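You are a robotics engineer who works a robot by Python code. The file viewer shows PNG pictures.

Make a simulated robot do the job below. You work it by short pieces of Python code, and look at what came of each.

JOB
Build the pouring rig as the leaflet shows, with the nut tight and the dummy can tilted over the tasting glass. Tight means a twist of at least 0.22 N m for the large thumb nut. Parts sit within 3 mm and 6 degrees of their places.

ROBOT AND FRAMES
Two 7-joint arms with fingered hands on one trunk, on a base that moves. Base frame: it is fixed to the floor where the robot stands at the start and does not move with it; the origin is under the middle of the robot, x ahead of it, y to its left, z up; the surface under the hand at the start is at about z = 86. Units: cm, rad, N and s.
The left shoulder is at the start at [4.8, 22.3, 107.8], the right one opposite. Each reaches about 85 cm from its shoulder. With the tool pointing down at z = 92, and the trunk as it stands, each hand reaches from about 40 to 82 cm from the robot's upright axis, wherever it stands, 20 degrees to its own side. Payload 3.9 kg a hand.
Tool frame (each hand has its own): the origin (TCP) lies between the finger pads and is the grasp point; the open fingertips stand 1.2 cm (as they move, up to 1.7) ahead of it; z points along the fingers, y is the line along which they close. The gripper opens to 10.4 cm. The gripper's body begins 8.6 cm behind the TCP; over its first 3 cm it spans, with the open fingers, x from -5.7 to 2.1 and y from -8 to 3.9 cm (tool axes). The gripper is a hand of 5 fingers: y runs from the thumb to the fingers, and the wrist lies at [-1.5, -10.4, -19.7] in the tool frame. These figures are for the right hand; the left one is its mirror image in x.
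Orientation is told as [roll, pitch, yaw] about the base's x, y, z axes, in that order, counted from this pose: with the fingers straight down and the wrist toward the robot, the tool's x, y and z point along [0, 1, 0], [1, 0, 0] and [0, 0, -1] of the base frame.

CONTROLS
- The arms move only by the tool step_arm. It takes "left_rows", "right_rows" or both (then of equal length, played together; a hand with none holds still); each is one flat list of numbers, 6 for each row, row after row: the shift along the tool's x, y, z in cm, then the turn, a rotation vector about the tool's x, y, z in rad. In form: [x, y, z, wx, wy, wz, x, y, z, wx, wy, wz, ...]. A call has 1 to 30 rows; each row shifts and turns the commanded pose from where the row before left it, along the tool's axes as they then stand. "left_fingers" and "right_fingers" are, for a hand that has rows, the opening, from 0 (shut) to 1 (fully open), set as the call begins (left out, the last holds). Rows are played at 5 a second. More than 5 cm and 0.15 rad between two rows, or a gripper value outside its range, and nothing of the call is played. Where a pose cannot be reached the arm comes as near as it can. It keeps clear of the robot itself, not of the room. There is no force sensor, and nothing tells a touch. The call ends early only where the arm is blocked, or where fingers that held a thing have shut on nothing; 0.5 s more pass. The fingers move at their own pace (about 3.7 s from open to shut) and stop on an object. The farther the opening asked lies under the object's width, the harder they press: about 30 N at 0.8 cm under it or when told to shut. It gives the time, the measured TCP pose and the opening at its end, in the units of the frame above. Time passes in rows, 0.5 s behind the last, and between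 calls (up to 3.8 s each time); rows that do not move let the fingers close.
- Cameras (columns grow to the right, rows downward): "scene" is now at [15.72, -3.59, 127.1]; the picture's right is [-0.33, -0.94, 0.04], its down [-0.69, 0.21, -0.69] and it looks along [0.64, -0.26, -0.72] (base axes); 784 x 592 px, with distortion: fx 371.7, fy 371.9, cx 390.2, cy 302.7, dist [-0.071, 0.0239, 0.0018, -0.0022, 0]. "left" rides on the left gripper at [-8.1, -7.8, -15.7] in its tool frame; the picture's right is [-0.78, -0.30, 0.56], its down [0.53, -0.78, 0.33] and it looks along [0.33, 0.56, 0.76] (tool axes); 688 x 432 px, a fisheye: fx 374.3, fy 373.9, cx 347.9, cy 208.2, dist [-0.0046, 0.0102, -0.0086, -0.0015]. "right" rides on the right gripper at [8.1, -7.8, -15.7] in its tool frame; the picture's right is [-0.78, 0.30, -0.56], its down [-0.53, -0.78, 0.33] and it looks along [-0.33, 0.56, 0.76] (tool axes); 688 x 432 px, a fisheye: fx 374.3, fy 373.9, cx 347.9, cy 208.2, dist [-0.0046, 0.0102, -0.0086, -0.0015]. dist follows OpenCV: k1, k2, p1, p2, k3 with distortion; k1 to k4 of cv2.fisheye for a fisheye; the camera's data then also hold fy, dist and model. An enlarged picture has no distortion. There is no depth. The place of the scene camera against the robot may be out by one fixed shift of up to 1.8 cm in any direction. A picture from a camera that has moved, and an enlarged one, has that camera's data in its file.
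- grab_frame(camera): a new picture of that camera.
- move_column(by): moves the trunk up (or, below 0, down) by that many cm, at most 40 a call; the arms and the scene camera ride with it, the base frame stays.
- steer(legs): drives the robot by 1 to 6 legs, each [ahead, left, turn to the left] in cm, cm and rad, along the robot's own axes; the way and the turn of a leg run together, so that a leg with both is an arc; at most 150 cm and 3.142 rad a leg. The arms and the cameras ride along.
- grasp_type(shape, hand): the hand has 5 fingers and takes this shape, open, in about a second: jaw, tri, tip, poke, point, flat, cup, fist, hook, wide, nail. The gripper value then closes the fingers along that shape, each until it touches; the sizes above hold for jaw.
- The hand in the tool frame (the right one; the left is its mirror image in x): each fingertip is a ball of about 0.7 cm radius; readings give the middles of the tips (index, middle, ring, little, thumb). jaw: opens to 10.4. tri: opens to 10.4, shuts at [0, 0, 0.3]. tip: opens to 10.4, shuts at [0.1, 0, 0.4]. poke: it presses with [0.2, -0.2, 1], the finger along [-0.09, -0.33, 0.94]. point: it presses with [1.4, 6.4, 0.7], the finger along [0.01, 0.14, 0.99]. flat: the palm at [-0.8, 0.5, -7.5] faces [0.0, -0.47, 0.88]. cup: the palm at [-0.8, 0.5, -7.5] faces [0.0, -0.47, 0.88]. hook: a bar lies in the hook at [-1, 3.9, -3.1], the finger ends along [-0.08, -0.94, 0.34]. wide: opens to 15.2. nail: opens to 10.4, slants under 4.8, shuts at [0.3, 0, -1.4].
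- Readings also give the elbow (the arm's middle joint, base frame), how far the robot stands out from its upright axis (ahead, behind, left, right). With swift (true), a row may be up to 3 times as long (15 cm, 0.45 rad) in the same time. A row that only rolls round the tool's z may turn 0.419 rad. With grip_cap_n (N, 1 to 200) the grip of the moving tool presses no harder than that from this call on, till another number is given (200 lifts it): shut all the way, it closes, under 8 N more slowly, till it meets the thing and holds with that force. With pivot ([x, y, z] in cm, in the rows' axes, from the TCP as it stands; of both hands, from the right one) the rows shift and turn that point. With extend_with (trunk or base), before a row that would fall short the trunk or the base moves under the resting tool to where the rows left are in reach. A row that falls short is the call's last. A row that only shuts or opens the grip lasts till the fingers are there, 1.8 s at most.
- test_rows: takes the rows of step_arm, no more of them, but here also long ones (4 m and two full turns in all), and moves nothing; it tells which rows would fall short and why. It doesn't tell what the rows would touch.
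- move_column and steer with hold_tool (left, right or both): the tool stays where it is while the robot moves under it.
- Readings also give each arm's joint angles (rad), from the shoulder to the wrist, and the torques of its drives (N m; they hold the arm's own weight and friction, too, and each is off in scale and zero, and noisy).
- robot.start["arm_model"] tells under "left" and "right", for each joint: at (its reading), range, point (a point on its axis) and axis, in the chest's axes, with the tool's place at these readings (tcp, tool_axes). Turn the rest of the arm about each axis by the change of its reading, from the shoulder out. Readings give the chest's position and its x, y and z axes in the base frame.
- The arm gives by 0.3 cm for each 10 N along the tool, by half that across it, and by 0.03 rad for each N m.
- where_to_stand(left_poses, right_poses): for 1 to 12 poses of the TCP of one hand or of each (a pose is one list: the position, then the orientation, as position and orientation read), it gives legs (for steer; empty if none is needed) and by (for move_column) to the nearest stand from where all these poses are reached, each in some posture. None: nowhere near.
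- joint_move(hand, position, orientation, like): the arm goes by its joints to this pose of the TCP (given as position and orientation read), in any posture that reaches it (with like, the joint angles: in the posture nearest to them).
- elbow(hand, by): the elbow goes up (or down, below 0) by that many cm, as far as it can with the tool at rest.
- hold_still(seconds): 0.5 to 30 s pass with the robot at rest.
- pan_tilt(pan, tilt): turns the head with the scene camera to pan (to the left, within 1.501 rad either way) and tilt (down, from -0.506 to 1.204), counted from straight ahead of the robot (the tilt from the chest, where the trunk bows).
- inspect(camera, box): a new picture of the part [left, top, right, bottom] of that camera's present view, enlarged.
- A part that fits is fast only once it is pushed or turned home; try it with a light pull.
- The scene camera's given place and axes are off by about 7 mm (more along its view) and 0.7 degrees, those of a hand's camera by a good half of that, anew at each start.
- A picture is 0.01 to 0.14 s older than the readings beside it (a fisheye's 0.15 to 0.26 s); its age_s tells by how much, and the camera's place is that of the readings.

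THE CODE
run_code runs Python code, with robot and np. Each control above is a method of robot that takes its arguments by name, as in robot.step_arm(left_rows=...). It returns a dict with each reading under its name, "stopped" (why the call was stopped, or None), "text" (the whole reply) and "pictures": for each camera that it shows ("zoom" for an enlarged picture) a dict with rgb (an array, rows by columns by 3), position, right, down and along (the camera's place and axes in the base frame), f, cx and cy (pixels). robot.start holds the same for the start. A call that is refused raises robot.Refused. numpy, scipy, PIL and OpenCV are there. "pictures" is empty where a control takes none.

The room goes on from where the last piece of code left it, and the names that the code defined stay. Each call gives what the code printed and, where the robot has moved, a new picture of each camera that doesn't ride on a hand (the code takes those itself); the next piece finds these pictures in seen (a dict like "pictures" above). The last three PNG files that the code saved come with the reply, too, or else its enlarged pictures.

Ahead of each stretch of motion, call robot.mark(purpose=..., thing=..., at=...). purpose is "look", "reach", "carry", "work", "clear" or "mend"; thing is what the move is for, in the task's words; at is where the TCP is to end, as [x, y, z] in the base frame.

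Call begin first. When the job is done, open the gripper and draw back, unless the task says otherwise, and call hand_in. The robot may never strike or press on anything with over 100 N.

Request:
begin()

```text
The code runs in /workdir/runs/start0.
t: 0.0
left_position: [57.81, 17.32, 117.28]
left_orientation: [0.003, 0.002, -0.001]
left_grip_width: 10.36
left_shape: jaw
left_fingertips: [[-0.54, 5.77, 0.3], [1.1, 5.89, 0.41], [2.83, 5.97, -0.01], [4.33, 5.72, -1.89], [0.08, -5.9, 0.15]]
left_joint angles: [1.894, 0.435, -0.84, 1.349, 1.016, -1.943, 0.653]
left_joint torques: [14.08, -0.17, 4.43, 0.14, -0.56, 0.96, -0.13]
left_elbow: [34.6, 34.84, 114.84]
right_position: [45.76, -29.39, 114.58]
right_orientation: [0.001, 0.002, 0.001]
right_grip_width: 10.38
right_shape: jaw
right_fingertips: [[0.63, 5.74, 0.29], [-1.04, 5.9, 0.34], [-2.78, 5.86, 0.04], [-4.3, 5.67, -1.9], [-0.05, -5.8, 0.26]]
right_joint angles: [1.81, 0.932, -0.742, 1.847, -1.791, 2.009, -2.409]
right_joint torques: [13.12, -0.79, 5.67, -1.73, -0.43, -0.63, 0.01]
right_elbow: [25.07, -48.14, 111.49]
trunk travel left (down, up): [-19.9, 19.2]
robot x, y, heading: [0.05, -0.01, 0.002]
stands out: [65.5, 41.4, 42.7, 55.9]
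chest position: [1.03, -0.02, 108.25]
chest axes: [[0.991, 0.0001, -0.134], [0.0, 1.0, 0.0007], [0.134, -0.0007, 0.991]]
head pan, tilt: [-0.335, 0.679]
at 0 s; pictures: scene
```

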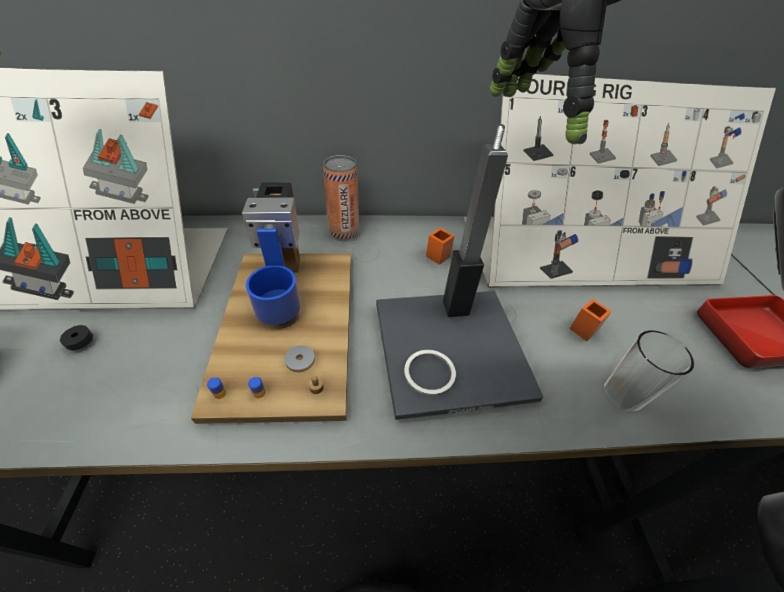

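```python
import cv2
from PIL import Image
def save(p,name):
    Image.fromarray(p['rgb'] if isinstance(p,dict) else p).save(name)
print(robot.start.keys())
print(robot.start['arm_model'])
for i,b in enumerate([[490,90,630,170],[620,90,760,175],[490,160,630,230]]):
    r=robot.inspect(camera='scene',box=b)
    save(r['pictures']['zoom'],f'z{i}.png')
    print(r['text'], r['pictures']['zoom']['rgb'].shape)
```

```text
dict_keys(['stopped', 'text', 't', 'left_position', 'left_orientation', 'left_grip_width', 'left_shape', 'left_fingertips', 'left_joint angles', 'left_joint torques', 'left_elbow', 'right_position', 'right_orientation', 'right_grip_width', 'right_shape', 'right_fingertips', 'right_joint angles', 'right_joint torques', 'right_elbow', 'trunk travel left (down, up)', 'robot x, y, heading', 'stands out', 'chest position', 'chest axes', 'head pan, tilt', 'pictures', 'arm_model'])
{'left': {'at': [1.89403, 0.43511, -0.83985, 1.35001, 1.01578, -1.9422, 0.65258], 'range': [[-1.15192, 2.96706], [-0.40143, 2.56563], [-2.56563, 2.56563], [0.03491, 2.51327], [-2.86234, 2.86234], [-2.00713, 2.00713], [-3.00197, 3.00197]], 'point': [[3.78, 15.43, 0.03], [3.78, 22.39, 0.02], [12.22, 26.53, 2.87], [32.1, 34.85, 10.98], [36.35, 30.49, 18.76], [41.9, 18.85, 34.77], [45.78, 18.85, 30.87]], 'axis': [[-0.0001, -1.0, 0.0007], [-0.3196, 0.0007, 0.9476], [-0.8593, -0.4216, -0.2895], [0.5045, -0.6059, -0.6151], [-0.2701, 0.5659, -0.779], [-0.4311, -0.7945, -0.4277], [-0.7042, -0.0001, 0.71]], 'slides': [False, False, False, False, False, False, False], 'tcp': [54.92, 17.36, 16.64], 'tool_axes': [[0.0, 1.0, 0.0002], [0.9908, 0.0, 0.1351], [0.1351, 0.0002, -0.9908]]}, 'right': {'at': [1.8106, 0.93253, -0.74124, 1.84621, -1.79141, 2.00905, -2.40925], 'range': [[-1.15192, 2.96706], [-0.40143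, 2.56563], [-2.56563, 2.56563], [0.03491, 2.51327], [-2.86234, 2.86234], [-2.00713, 2.00713], [-3.00197, 3.00197]], 'point': [[3.77, -15.27, 0.05], [3.77, -22.22, 0.06], [9.46, -30.12, 1.47], [23.42, -47.73, 6.44], [26.46, -43.19, 14.68], [30.15, -30.73, 30.61], [34.02, -30.73, 26.71]], 'axis': [[-0.0001, -1.0, 0.0007], [0.2395, -0.0007, -0.9709], [0.5784, -0.8031, 0.1433], [-0.7369, -0.439, 0.514], [0.1793, 0.6061, 0.7749], [-0.4747, 0.7432, -0.4715], [0.7041, -0.0007, -0.7101]], 'slides': [False, False, False, False, False, False, False], 'tcp': [43.16, -29.24, 12.48], 'tool_axes': [[0.0001, 1.0, -0.0009], [0.9909, 0.0, 0.135], [0.135, -0.0009, -0.9908]]}}
5.20 times; it has an f, cx and cy of its own (591, 784, 3)
5.03 times; it has an f, cx and cy of its own (591, 784, 3)
5.26 times; it has an f, cx and cy of its own (591, 784, 3)
at 0 s; pictures: z0.png, z1.png, z2.png
```

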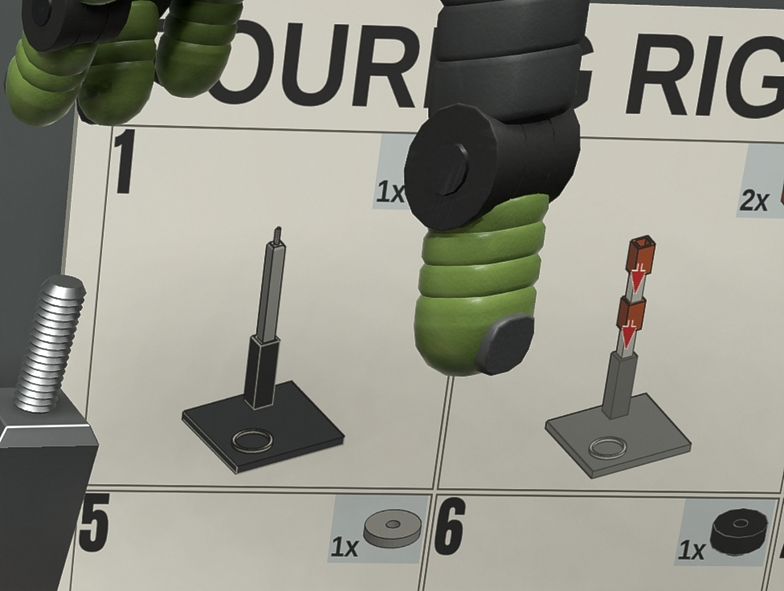

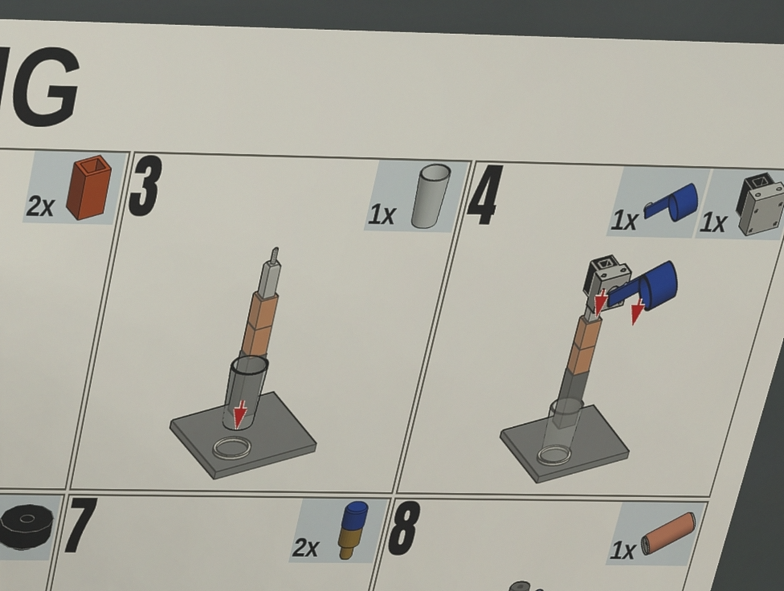

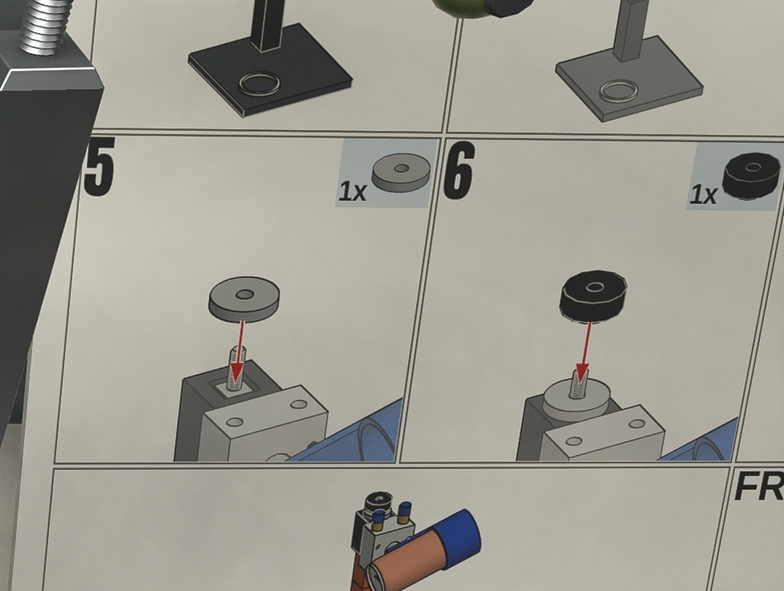

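```python
for i,b in enumerate([[620,160,745,230],[505,215,610,290],[625,220,725,290]]):
    r=robot.inspect(camera='scene',box=b)
    save(r['pictures']['zoom'],f'z{i}.png')
    print(r['text'], r['pictures']['zoom']['rgb'].shape)
print({k:v for k,v in r['pictures']['zoom'].items() if k!='rgb'})
print({k:v for k,v in robot.start['pictures']['scene'].items() if k!='rgb'})
```

```text
5.61 times; it has an f, cx and cy of its own (591, 784, 3)
7.05 times; it has an f, cx and cy of its own (591, 784, 3)
7.03 times; it has an f, cx and cy of its own (591, 784, 3)
{'position': array([ 15.72,  -3.59, 127.1 ]), 'right': array([-0.3266, -0.9441,  0.0435]), 'down': array([-0.6923,  0.2077, -0.691 ]), 'along': array([ 0.6434, -0.2558, -0.7215]), 'f': 2613.9, 'cx': -1703.0, 'cy': 651.3, 'age_s': 0.015}
{'position': array([ 15.72,  -3.59, 127.1 ]), 'right': array([-0.3266, -0.9441,  0.0435]), 'down': array([-0.6923,  0.2077, -0.691 ]), 'along': array([ 0.6434, -0.2558, -0.7215]), 'f': 371.7, 'cx': 390.2, 'cy': 302.7, 'fy': 371.9, 'dist': array([-0.071 ,  0.0239,  0.0018, -0.0022,  0.    ]), 'model': 'radial', 'age_s': 0.015}
at 0 s; pictures: z0.png, z1.png, z2.png
```

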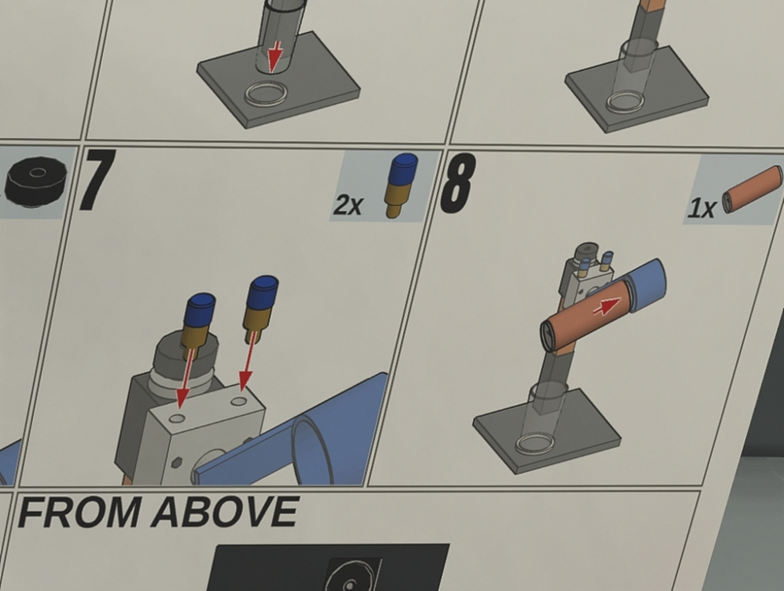

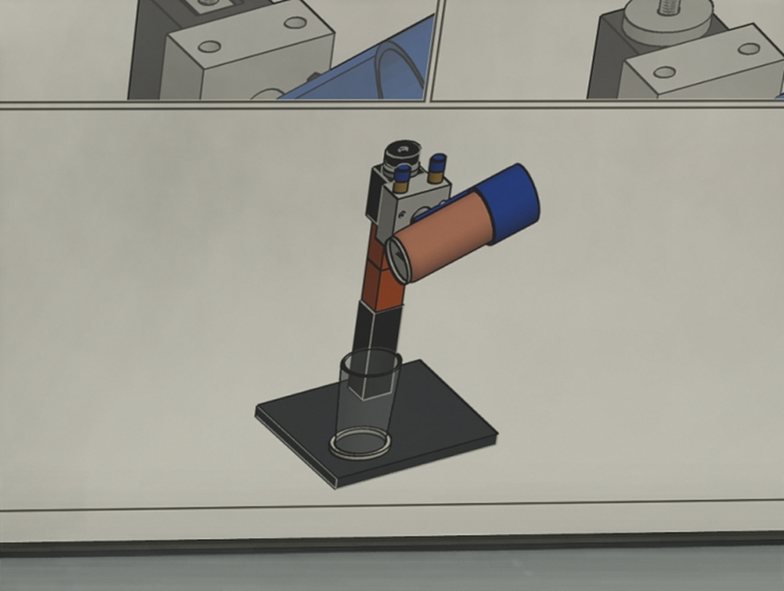

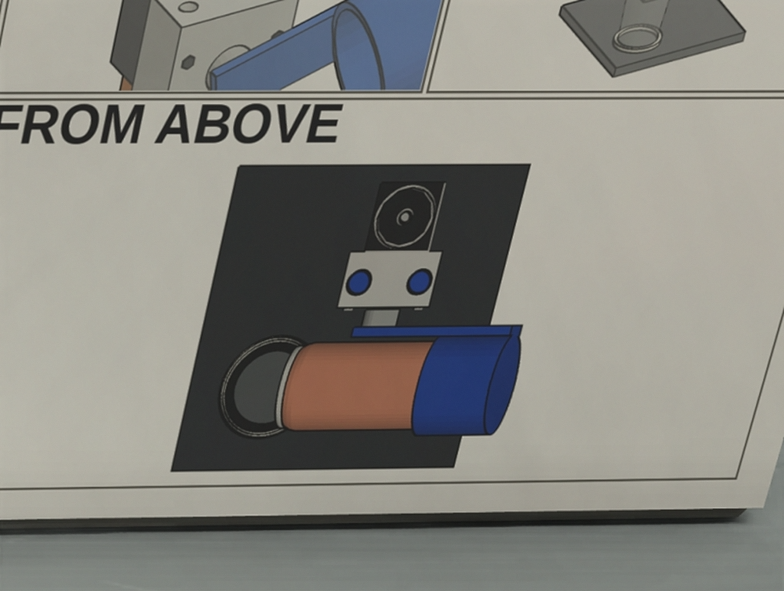

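```python
for i,b in enumerate([[210,170,350,290],[190,290,360,425],[370,230,560,425]]):
    r=robot.inspect(camera='scene',box=b)
    save(r['pictures']['zoom'],f'z{i}.png')
    print(r['text'], r['pictures']['zoom']['rgb'].shape)
```

```text
4.80 times; it has an f, cx and cy of its own (591, 784, 3)
4.29 times; it has an f, cx and cy of its own (591, 784, 3)
2.97 times; it has an f, cx and cy of its own (591, 784, 3)
at 0 s; pictures: z0.png, z1.png, z2.png
```

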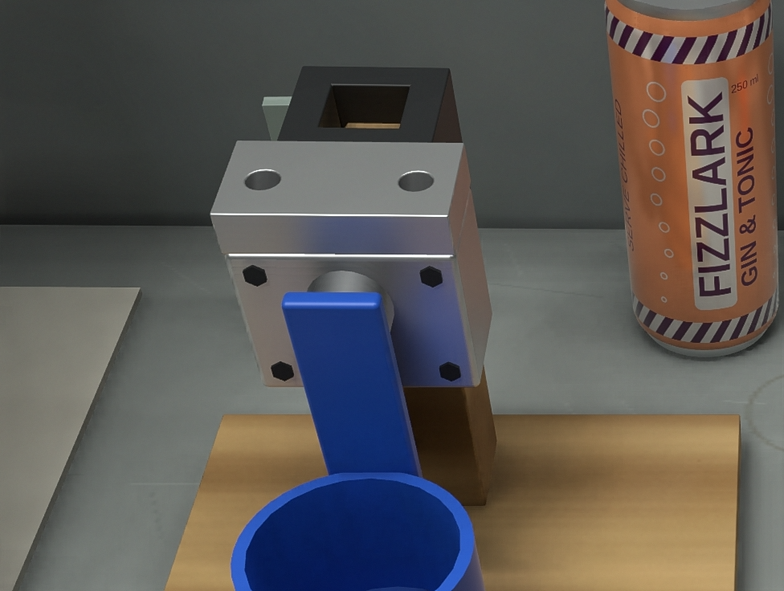

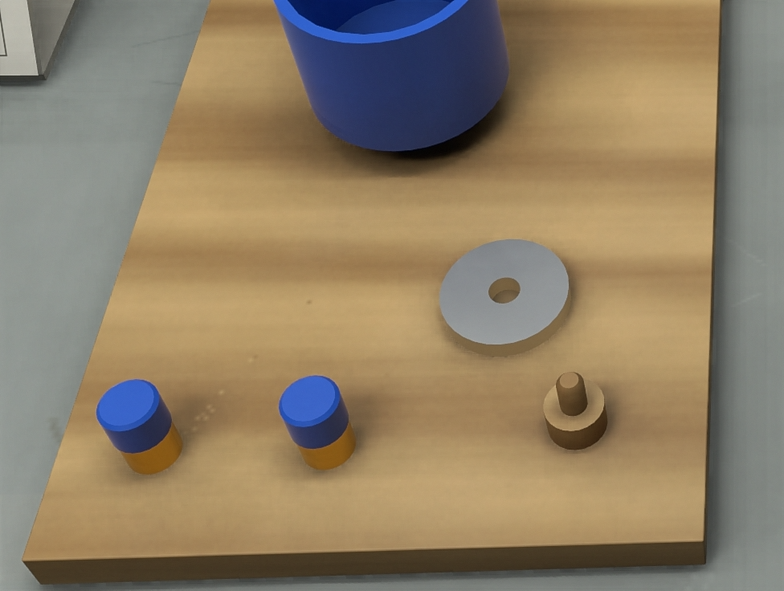

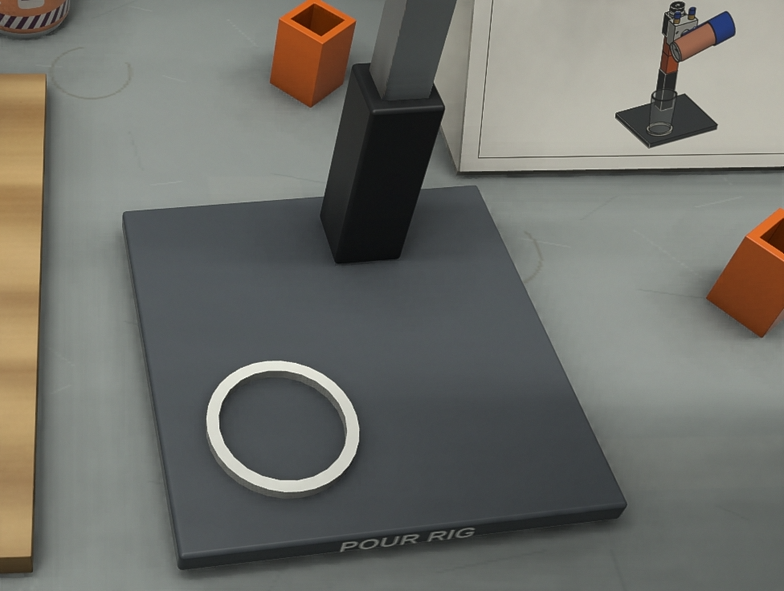

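```python
for i,b in enumerate([[20,290,150,390],[560,285,720,420]]):
    r=robot.inspect(camera='scene',box=b)
    save(r['pictures']['zoom'],f'z{i}.png')
a=robot.grab_frame(camera='left');b=robot.grab_frame(camera='right')
print(a['text'],b['text'])
print({k:v for k,v in a['pictures']['left'].items() if k!='rgb'})
print({k:v for k,v in b['pictures']['right'].items() if k!='rgb'})
L0=a['pictures']['left'];R0=b['pictures']['right'];S0=robot.start['pictures']['scene']
save(np.vstack([L0['rgb'],R0['rgb']]),'z2.png')
```

```text
taken taken
{'position': array([ 50.18,   9.21, 132.94]), 'right': array([-0.297 , -0.7756, -0.5571]), 'down': array([-0.777 ,  0.5354, -0.3312]), 'along': array([ 0.5551,  0.3345, -0.7616]), 'f': 374.3, 'cx': 347.9, 'cy': 208.2, 'fy': 373.9, 'dist': array([-0.0046,  0.0102, -0.0086, -0.0015]), 'model': 'fisheye', 'age_s': 0.238}
{'position': array([ 37.97, -21.23, 130.26]), 'right': array([ 0.2947, -0.7767,  0.5566]), 'down': array([-0.7778, -0.5334, -0.3326]), 'along': array([ 0.5552, -0.3349, -0.7613]), 'f': 374.3, 'cx': 347.9, 'cy': 208.2, 'fy': 373.9, 'dist': array([-0.0046,  0.0102, -0.0086, -0.0015]), 'model': 'fisheye', 'age_s': 0.242}
at 0 s; pictures: z0.png, z1.png, z2.png
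```

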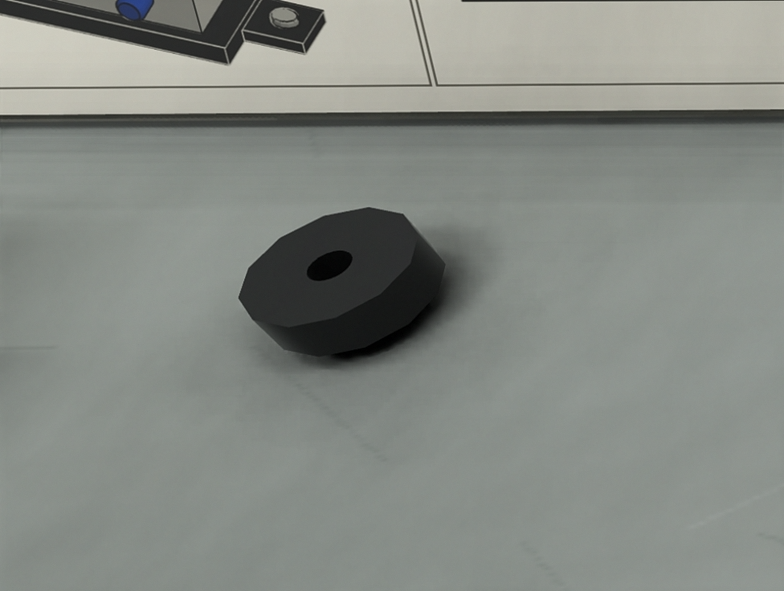

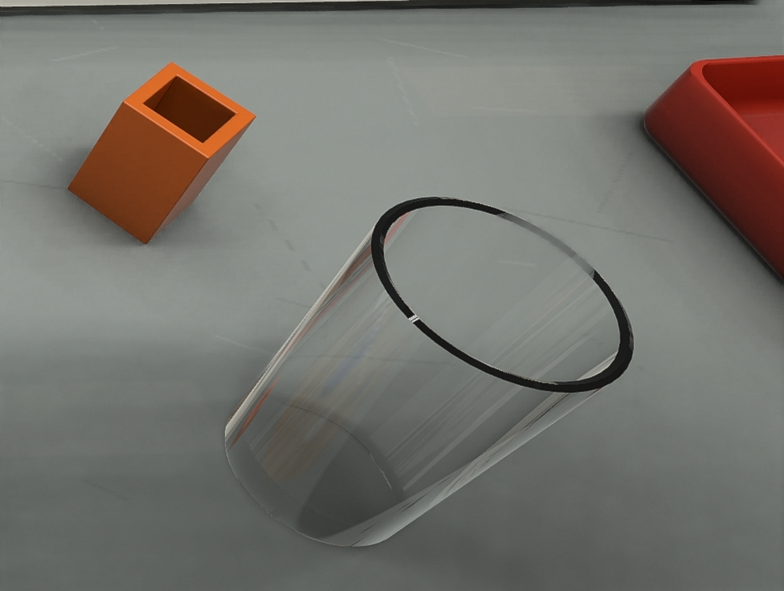

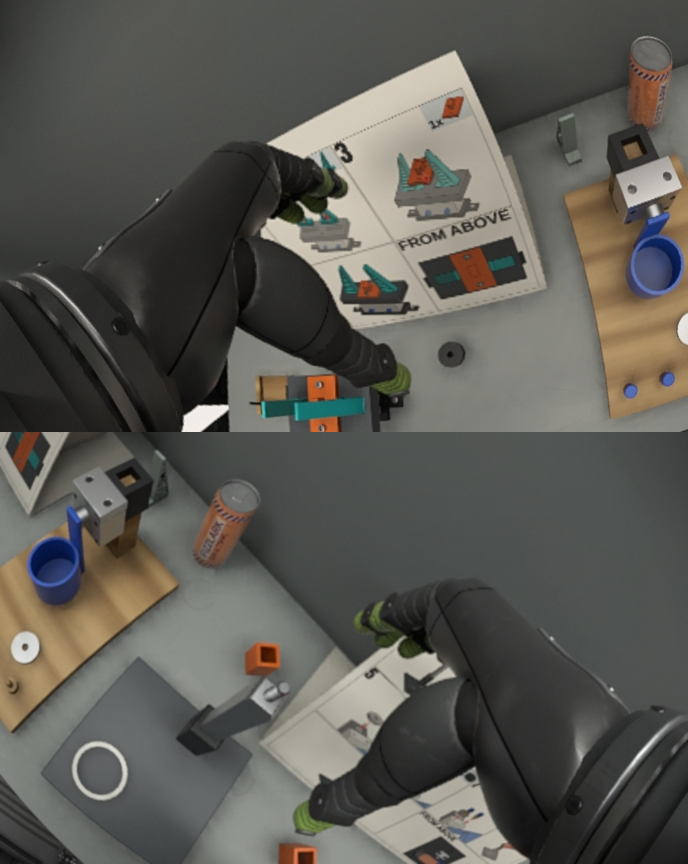

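```python
from scipy.spatial.transform import Rotation as Rot
from scipy.optimize import least_squares
np.set_printoptions(precision=3,suppress=True,linewidth=150)
def camR(p):
    M=np.array([p['right'],p['down'],p['along']]).T
    u,s,vt=np.linalg.svd(M); return u@vt
def ray_c(p,uv):
    u,v=uv
    fx=p['f'];fy=p.get('fy',fx)
    K=np.array([[fx,0,p['cx']],[0,fy,p['cy']],[0,0,1.]])
    m=p.get('model')
    pt=np.array([[[u,v]]],float)
    if m=='fisheye':
        xd=(u-p['cx'])/fx; yd=(v-p['cy'])/fy; rd=np.hypot(xd,yd); th=rd;k=p['dist']
        for _ in range(20): th=rd/(1+k[0]*th**2+k[1]*th**4+k[2]*th**6+k[3]*th**8)
        return np.array([np.sin(th)*xd/max(rd,1e-9),np.sin(th)*yd/max(rd,1e-9),np.cos(th)])
    elif m=='radial':
        x,y=cv2.undistortPointsIter(pt,K,np.array(p['dist'],float),None,None,(3,50,1e-9))[0,0]
    else:
        x=(u-p['cx'])/fx;y=(v-p['cy'])/fy
    d=np.array([x,y,1.]);return d/np.linalg.norm(d)
def ray(p,uv): return np.array(p['position'],float),camR(p)@ray_c(p,uv)
def proj_c(p,c):
    c=np.atleast_2d(c)
    fx=p['f'];fy=p.get('fy',fx);m=p.get('model')
    if m=='fisheye':
        r=np.hypot(c[:,0],c[:,1]);th=np.arctan2(r,c[:,2]);k=p['dist']
        td=th*(1+k[0]*th**2+k[1]*th**4+k[2]*th**6+k[3]*th**8)
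        x=td*c[:,0]/np.maximum(r,1e-9);y=td*c[:,1]/np.maximum(r,1e-9)
    else:
        x=c[:,0]/c[:,2];y=c[:,1]/c[:,2]
        if m=='radial':
            k1,k2,p1,p2,k3=p['dist'];r2=x*x+y*y;g=1+k1*r2+k2*r2**2+k3*r2**3
            x,y=x*g+2*p1*x*y+p2*(r2+2*x*x),y*g+p1*(r2+2*y*y)+2*p2*x*y
    return np.c_[fx*x+p['cx'],fy*y+p['cy']]
def proj(p,X):
    X=np.atleast_2d(np.array(X,float))
    return proj_c(p,(X-p['position'])@camR(p))
def onz(p,uv,z):
    o,d=ray(p,uv);return o+d*(z-o[2])/d[2]
def tri(*obs):
    A=np.zeros((3,3));b=np.zeros(3);rs=[ray(p,uv) for p,uv in obs]
    for o,d in rs:
        M=np.eye(3)-np.outer(d,d);A+=M;b+=M@o
    X=np.linalg.solve(A,b)
    return X,[round(float(np.linalg.norm(np.cross(X-o,d))),3) for o,d in rs]
Z={}
def zoom(cam,box,name):
    p=robot.inspect(camera=cam,box=[int(round(x)) for x in box])['pictures']['zoom'];p['cam']=cam;Z[name]=p;save(p,name+'.png');return p
zoom('right',[0,10,200,190],'r1');zoom('right',[130,190,330,340],'r2');zoom('left',[540,100,688,310],'l1')
for k in Z: print(k,Z[k]['rgb'].shape,Z[k]['f'],Z[k]['along'])
```

```text
r1 (688, 688, 3) 572.7 [ 0.555 -0.335 -0.761]
r2 (688, 688, 3) 1065.7 [ 0.555 -0.335 -0.761]
l1 (688, 688, 3) 826.2 [ 0.555  0.335 -0.762]
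at 0 s; pictures: r1.png, r2.png, l1.png
```

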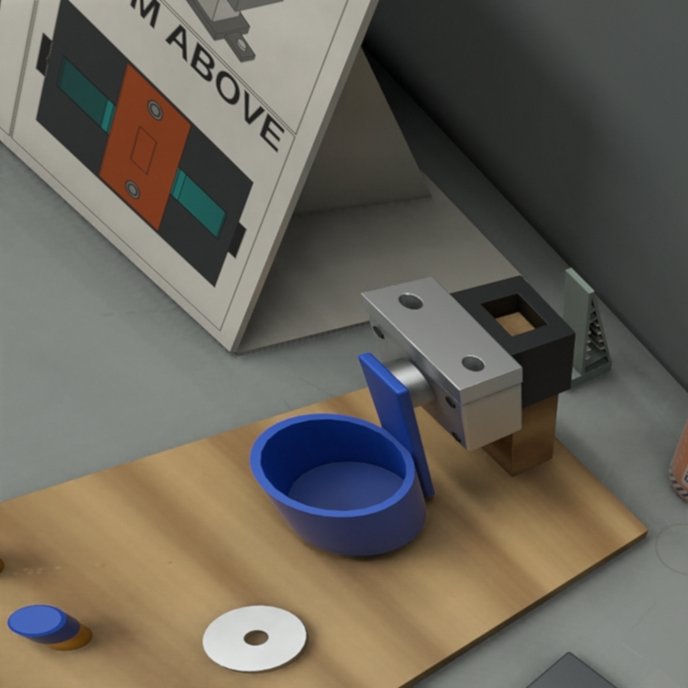

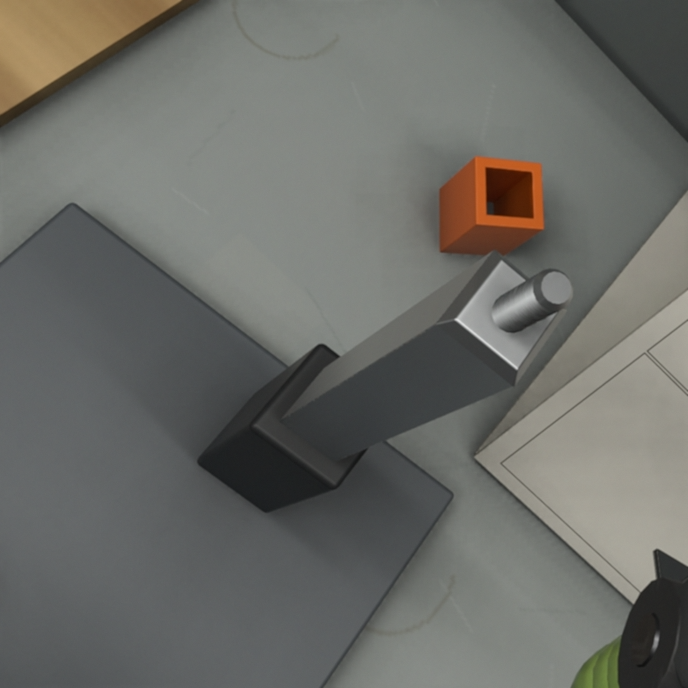

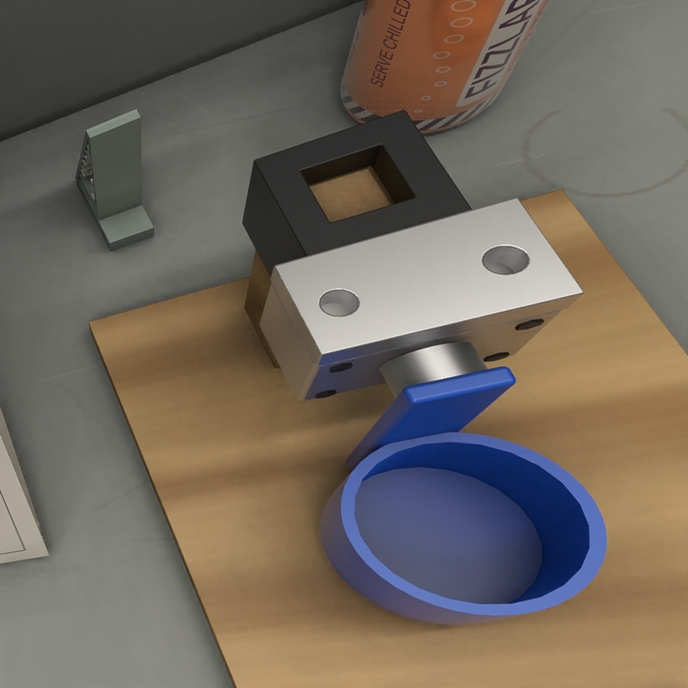

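```python
zoom('scene',[215,170,365,330],'s1');zoom('scene',[410,110,540,330],'s2');zoom('scene',[180,290,360,430],'s3')
```

```text
at 0 s; pictures: s1.png, s2.png, s3.png
```

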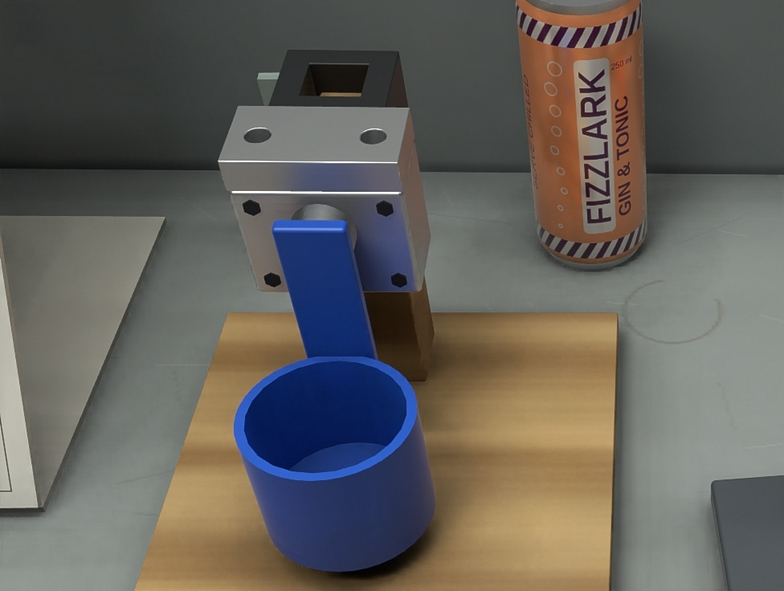

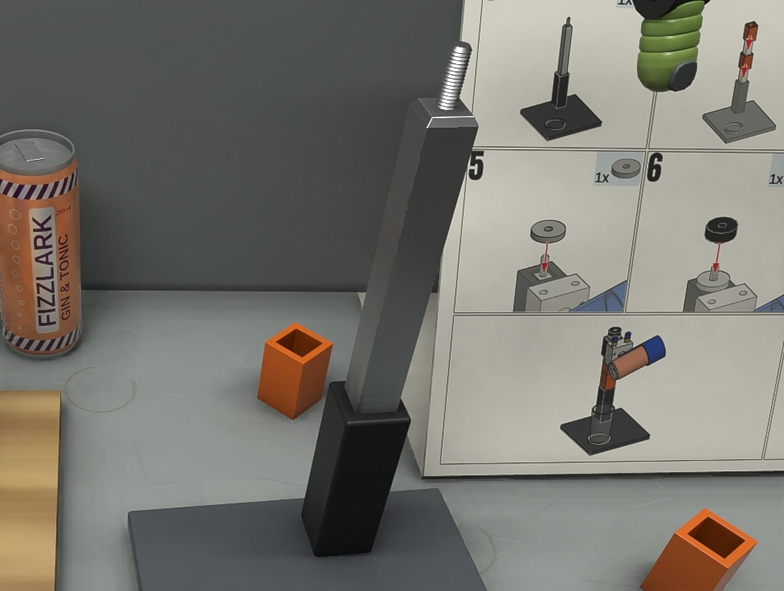

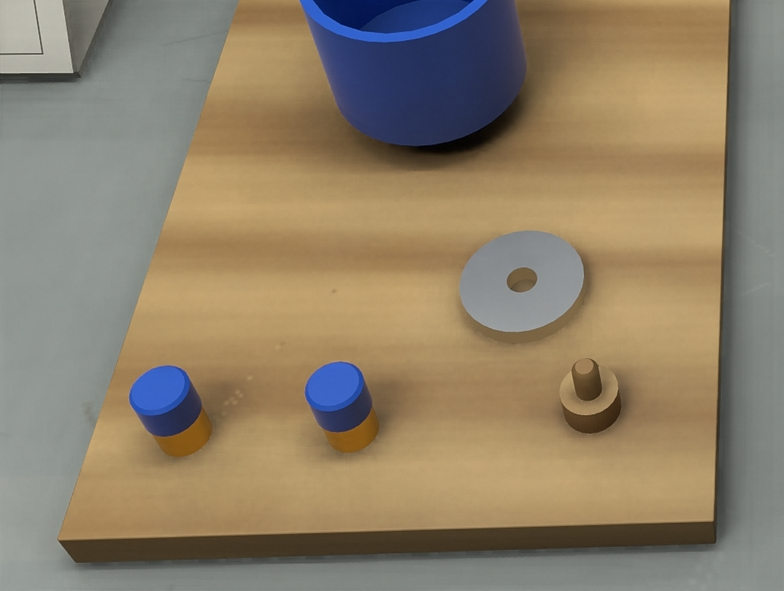

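```python
zoom('scene',[370,280,550,425],'s4');zoom('right',[30,215,260,432],'r3');zoom('left',[590,300,688,425],'l2')
```

```text
at 0 s; pictures: s4.png, r3.png, l2.png
```

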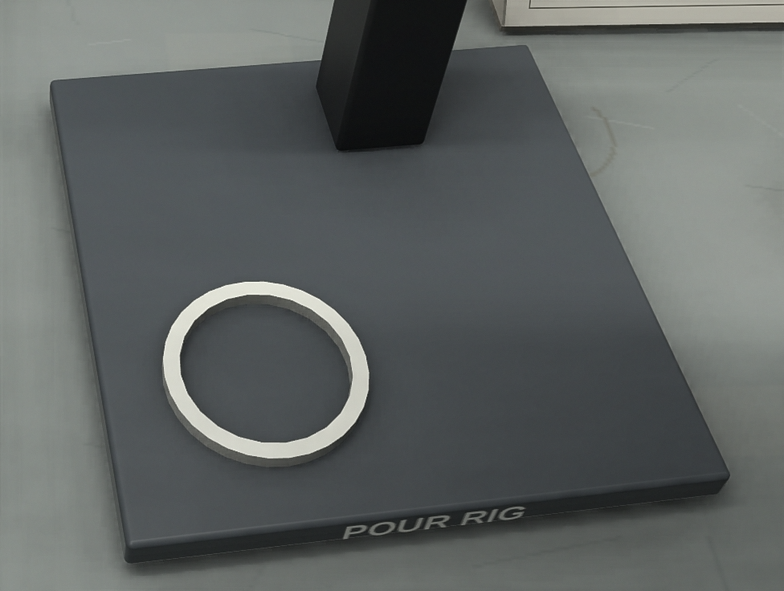

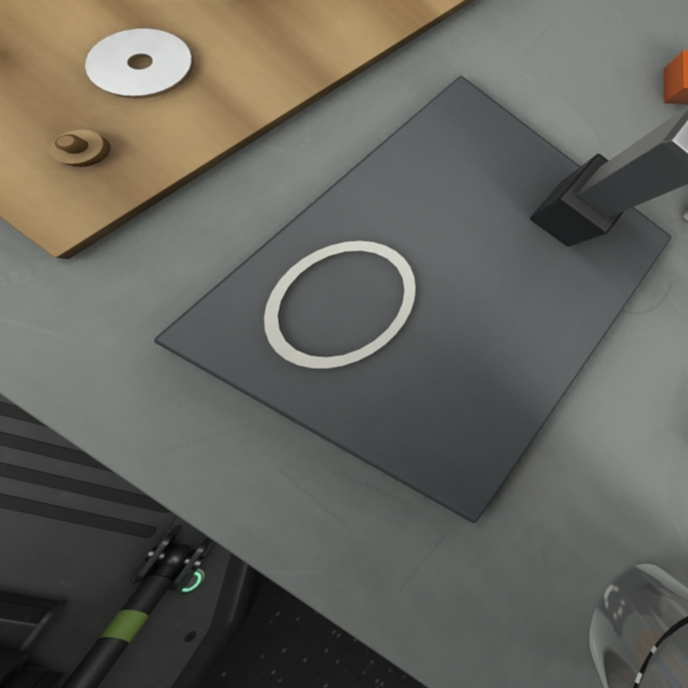

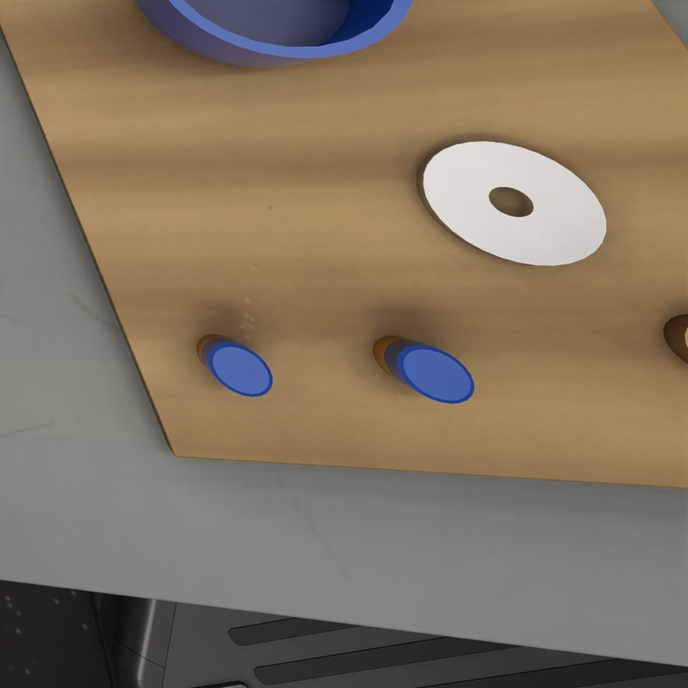

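```python
OBS=[]
def ob(name,**kw):
    for k,v in kw.items(): OBS.append((name,k,v))
ob('s1',hL=(257.5,135),hR=(373,136),bBL=(238,106),bBR=(409,108),bFL=(219,161),bFR=(397,163),kBL=(287,50),kBR=(399,51),wBL=(228,313),wBR=(617,313))
ob('r1',hL=(410.5,301),hR=(473,363),bFL=(362,293),bBL=(432,277),bBR=(521,370),bFR=(458,389),kBL=(519,276),kBR=(574,333),wBR=(647,532),wash=(256,638),pin2=(38,620))
ob('l1',hL=(339,302),hR=(505.5,260),bBL=(274,266),bBR=(518,199),bFR=(582,293),bFL=(322,353),kBL=(254,160),kBR=(404,111),wBL=(90,322),wBR=(562,189))
ob('s3',wash=(522,280),pin1=(160,387),pin2=(336,383),wFL=(59,541),wFR=(714,521),peg=(584,366))
ob('l2',wash=(511,202),pin1=(241,369),pin2=(437,374),wFL=(176,456))
ob('r3',wash=(140,61.5),wFR=(62,256),peg=(65,142),pFL=(156,340),pBL=(461,77),pBR=(670,237),pFR=(475,519))
ob('s4',pBL=(52,81),pBR=(527,45),pFR=(729,475),pFL=(127,546))
ob('s2',stud=(462,46));ob('r2',stud=(554,288),pBL=(73,204),pBR=(452,494))
CAL={c:np.zeros(6) for c in ['scene','left','right']}
def fix(p,cal=None):
    c=(cal or CAL)[p['cam']]
    R=camR(p);q=dict(p);q['position']=p['position']+R@c[:3]
    R2=R@Rot.from_rotvec(c[3:]).as_matrix();q['right'],q['down'],q['along']=R2.T
    return q
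names=sorted({k for _,k,_ in OBS})
for n in names:
    print(n,*tri(*[(Z[z],uv) for z,k,uv in OBS if k==n]))
KNOWN={}
def bundle(extra=None,verbose=True):
    names=sorted({k for _,k,_ in OBS})
    names=[n for n in names if sum(k==n for _,k,_ in OBS)>1 or n in KNOWN]
    X0=[KNOWN[n][0] if n in KNOWN else tri(*[(fix(Z[z]),uv) for z,k,uv in OBS if k==n])[0] for n in names]
    cams=['scene','left','right']
    O=[(z,k,uv) for z,k,uv in OBS if k in names]
    dirs=np.array([ray_c(Z[z],uv) for z,k,uv in O]);Rs=np.array([camR(Z[z]) for z,k,uv in O]);Ps=np.array([Z[z]['position'] for z,k,uv in O])
    ci=np.array([cams.index(Z[z]['cam']) for z,k,uv in O]);ni=np.array([names.index(k) for z,k,uv in O])
    def res(x,raw=False):
        C=x[:18].reshape(3,6);X=x[18:].reshape(-1,3)
        dR=Rot.from_rotvec(C[:,3:]).as_matrix()
        c=np.einsum('nji,nj->ni',Rs,X[ni]-Ps)-C[ci,:3]
        c=np.einsum('nji,nj->ni',dR[ci],c);dist=np.linalg.norm(c,axis=1,keepdims=True);e=(c/dist-dirs)
        if raw: return e*dist
        r=[(e/0.001).ravel(),C[0]/[1.2,1.2,1.3,.009,.009,.009],C[1]/[.25,.25,.35,.005,.005,.005],C[2]/[.25,.25,.35,.005,.005,.005]]
        P=dict(zip(names,X))
        for n in KNOWN:
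            if n in P: r.append((P[n]-KNOWN[n][0])/KNOWN[n][1])
        if extra: r.append(extra(P))
        return np.concatenate(r)
    s=least_squares(res,np.r_[np.concatenate([CAL[c] for c in cams]),np.ravel(X0)],loss='soft_l1')
    for i,c in enumerate(cams): CAL[c]=s.x[6*i:6*i+6]
    P=dict(zip(names,s.x[18:].reshape(-1,3)))
    e=np.linalg.norm(res(s.x,True),axis=1)
    if verbose:
        for c in cams: print(c,CAL[c][:3],np.degrees(CAL[c][3:]))
        print('rms',np.sqrt((e**2).mean()),'worst',[(O[i][0],O[i][1],round(e[i],2)) for i in np.argsort(-e)[:5]])
    return P
def level(P):
    r=[]
    for g in [['wBL','wBR','wFL','wFR'],['pBL','pBR','pFL','pFR'],['bBL','bBR','bFL','bFR','hL','hR']]:
        z=np.array([P[n][2] for n in g]);r+=list((z-z.mean())/0.03)
    return np.array(r)
P=bundle(level)
for n in P: print(n,P[n])
```

```text
bBL [ 60.322  -1.634 101.145] [1.044, 1.06, 0.352]
bBR [ 58.721  -7.155 101.101] [1.041, 1.05, 0.454]
bFL [ 57.321  -0.779 101.025] [0.988, 1.018, 0.293]
bFR [ 55.755  -6.228 100.993] [0.931, 0.952, 0.402]
hL [ 58.41   -2.09  101.117] [0.996, 1.02, 0.329]
hR [ 57.396  -5.717 101.092] [0.971, 0.983, 0.414]
kBL [ 63.773  -3.582 101.122] [1.076, 1.076, 0.393]
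kBR [ 62.716  -7.351 101.116] [1.035, 1.006, 0.502]
pBL [ 50.513 -16.281  88.521] [0.476, 0.931, 0.456]
pBR [ 47.088 -33.085  89.257] [0.193, 0.364, 0.174]
pFL [ 33.622 -12.856  87.335] [0.585, 0.585]
pFR [ 30.333 -30.377  87.789] [0.109, 0.109]
peg [39.577 -5.074 89.79 ] [0.765, 0.765]
pin1 [42.218  6.111 90.846] [0.189, 0.189]
pin2 [40.91   1.457 89.769] [0.876, 0.82, 0.154]
stud [ 45.172 -25.649 114.611] [0.332, 0.332]
wBL [65.475  1.702 89.837] [0.08, 0.08]
wBR [ 61.676 -14.873  88.123] [0.915, 0.978, 0.535]
wFL [40.019  9.267 88.337] [0.26, 0.26]
wFR [35.461 -7.519 87.057] [0.667, 0.667]
wash [43.954 -3.934 87.82 ] [0.591, 1.048, 0.313, 0.578]
scene [0.677 0.857 1.307] [-1.004  0.016 -0.268]
left [-0.012 -0.018 -0.024] [-0.139 -0.075 -0.063]
right [-0.013 -0.022 -0.059] [-0.251 -0.056  0.156]
rms 0.03385460030085355 worst [('r1', 'wBR', np.float64(0.1)), ('s1', 'wBR', np.float64(0.07)), ('s4', 'pFR', np.float64(0.06)), ('s1', 'bFR', np.float64(0.06)), ('s4', 'pBL', np.float64(0.06))]
bBL [60.679 -1.792 99.485]
bBR [59.    -7.436 99.481]
bFL [57.528 -0.925 99.479]
bFR [55.891 -6.474 99.481]
hL [58.682 -2.263 99.494]
hR [57.617 -5.967 99.495]
kBL [64.303 -3.785 99.375]
kBR [63.188 -7.632 99.396]
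pBL [ 50.813 -16.356  86.102]
pBR [ 47.472 -34.118  86.111]
pFL [ 33.04  -12.957  86.102]
pFR [ 29.737 -30.765  86.11 ]
peg [39.15  -5.118 88.374]
pin1 [41.81   5.767 88.465]
pin2 [40.542  1.354 88.477]
stud [ 45.951 -26.609 112.211]
wBL [66.825  1.217 85.924]
wBR [ 62.106 -15.339  85.921]
wFL [39.539  9.042 85.922]
wFR [34.9   -7.603 85.91 ]
wash [43.713 -3.94  86.656]
at 0 s; pictures: none, as the robot has not moved
```

```python
zoom('scene',[400,215,480,275],'s5');zoom('scene',[550,288,630,348],'s6');zoom('scene',[455,115,535,175],'s7')
```

```text
at 0 s; pictures: s5.png, s6.png, s7.png
```

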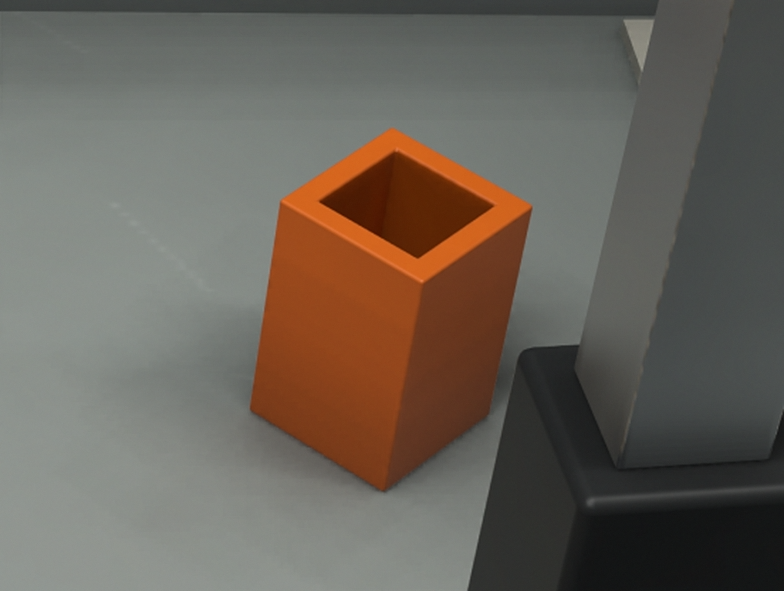

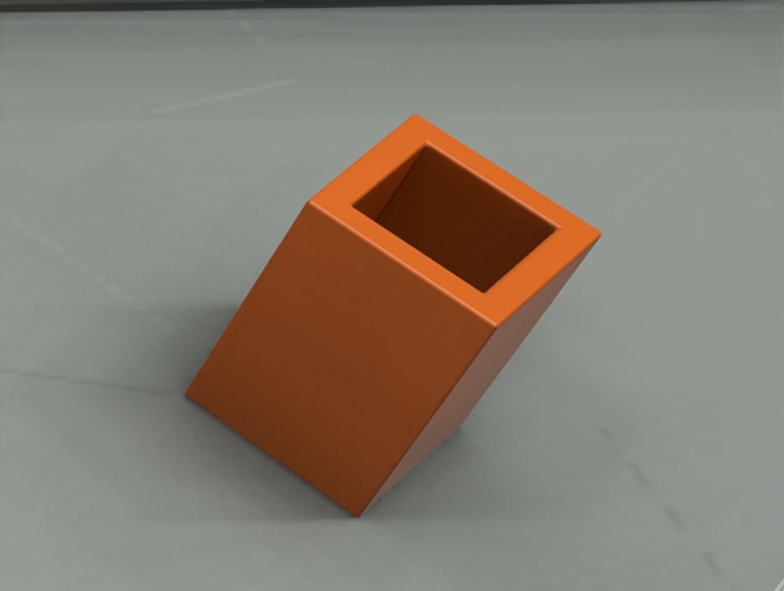

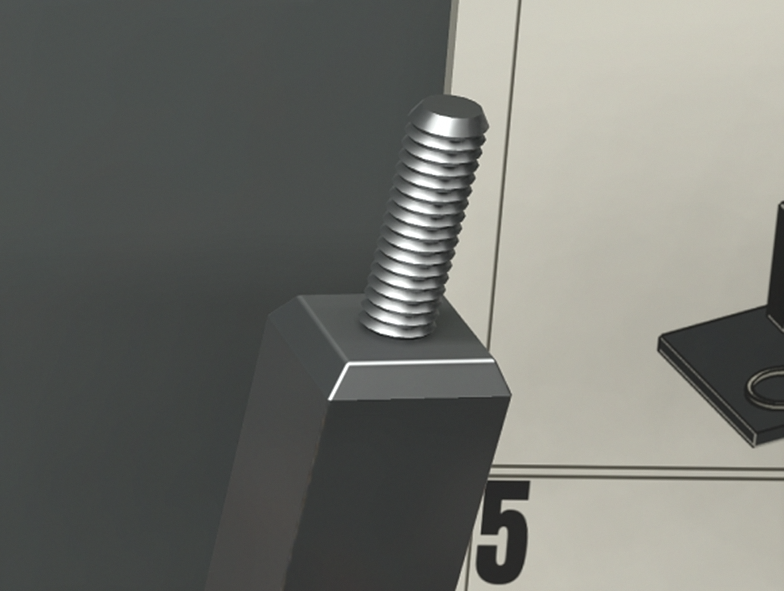

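```python
zoom('right',[230,200,310,290],'r4');zoom('right',[255,370,335,432],'r5');zoom('right',[180,35,280,145],'r6')
```

```text
at 0 s; pictures: r4.png, r5.png, r6.png
```

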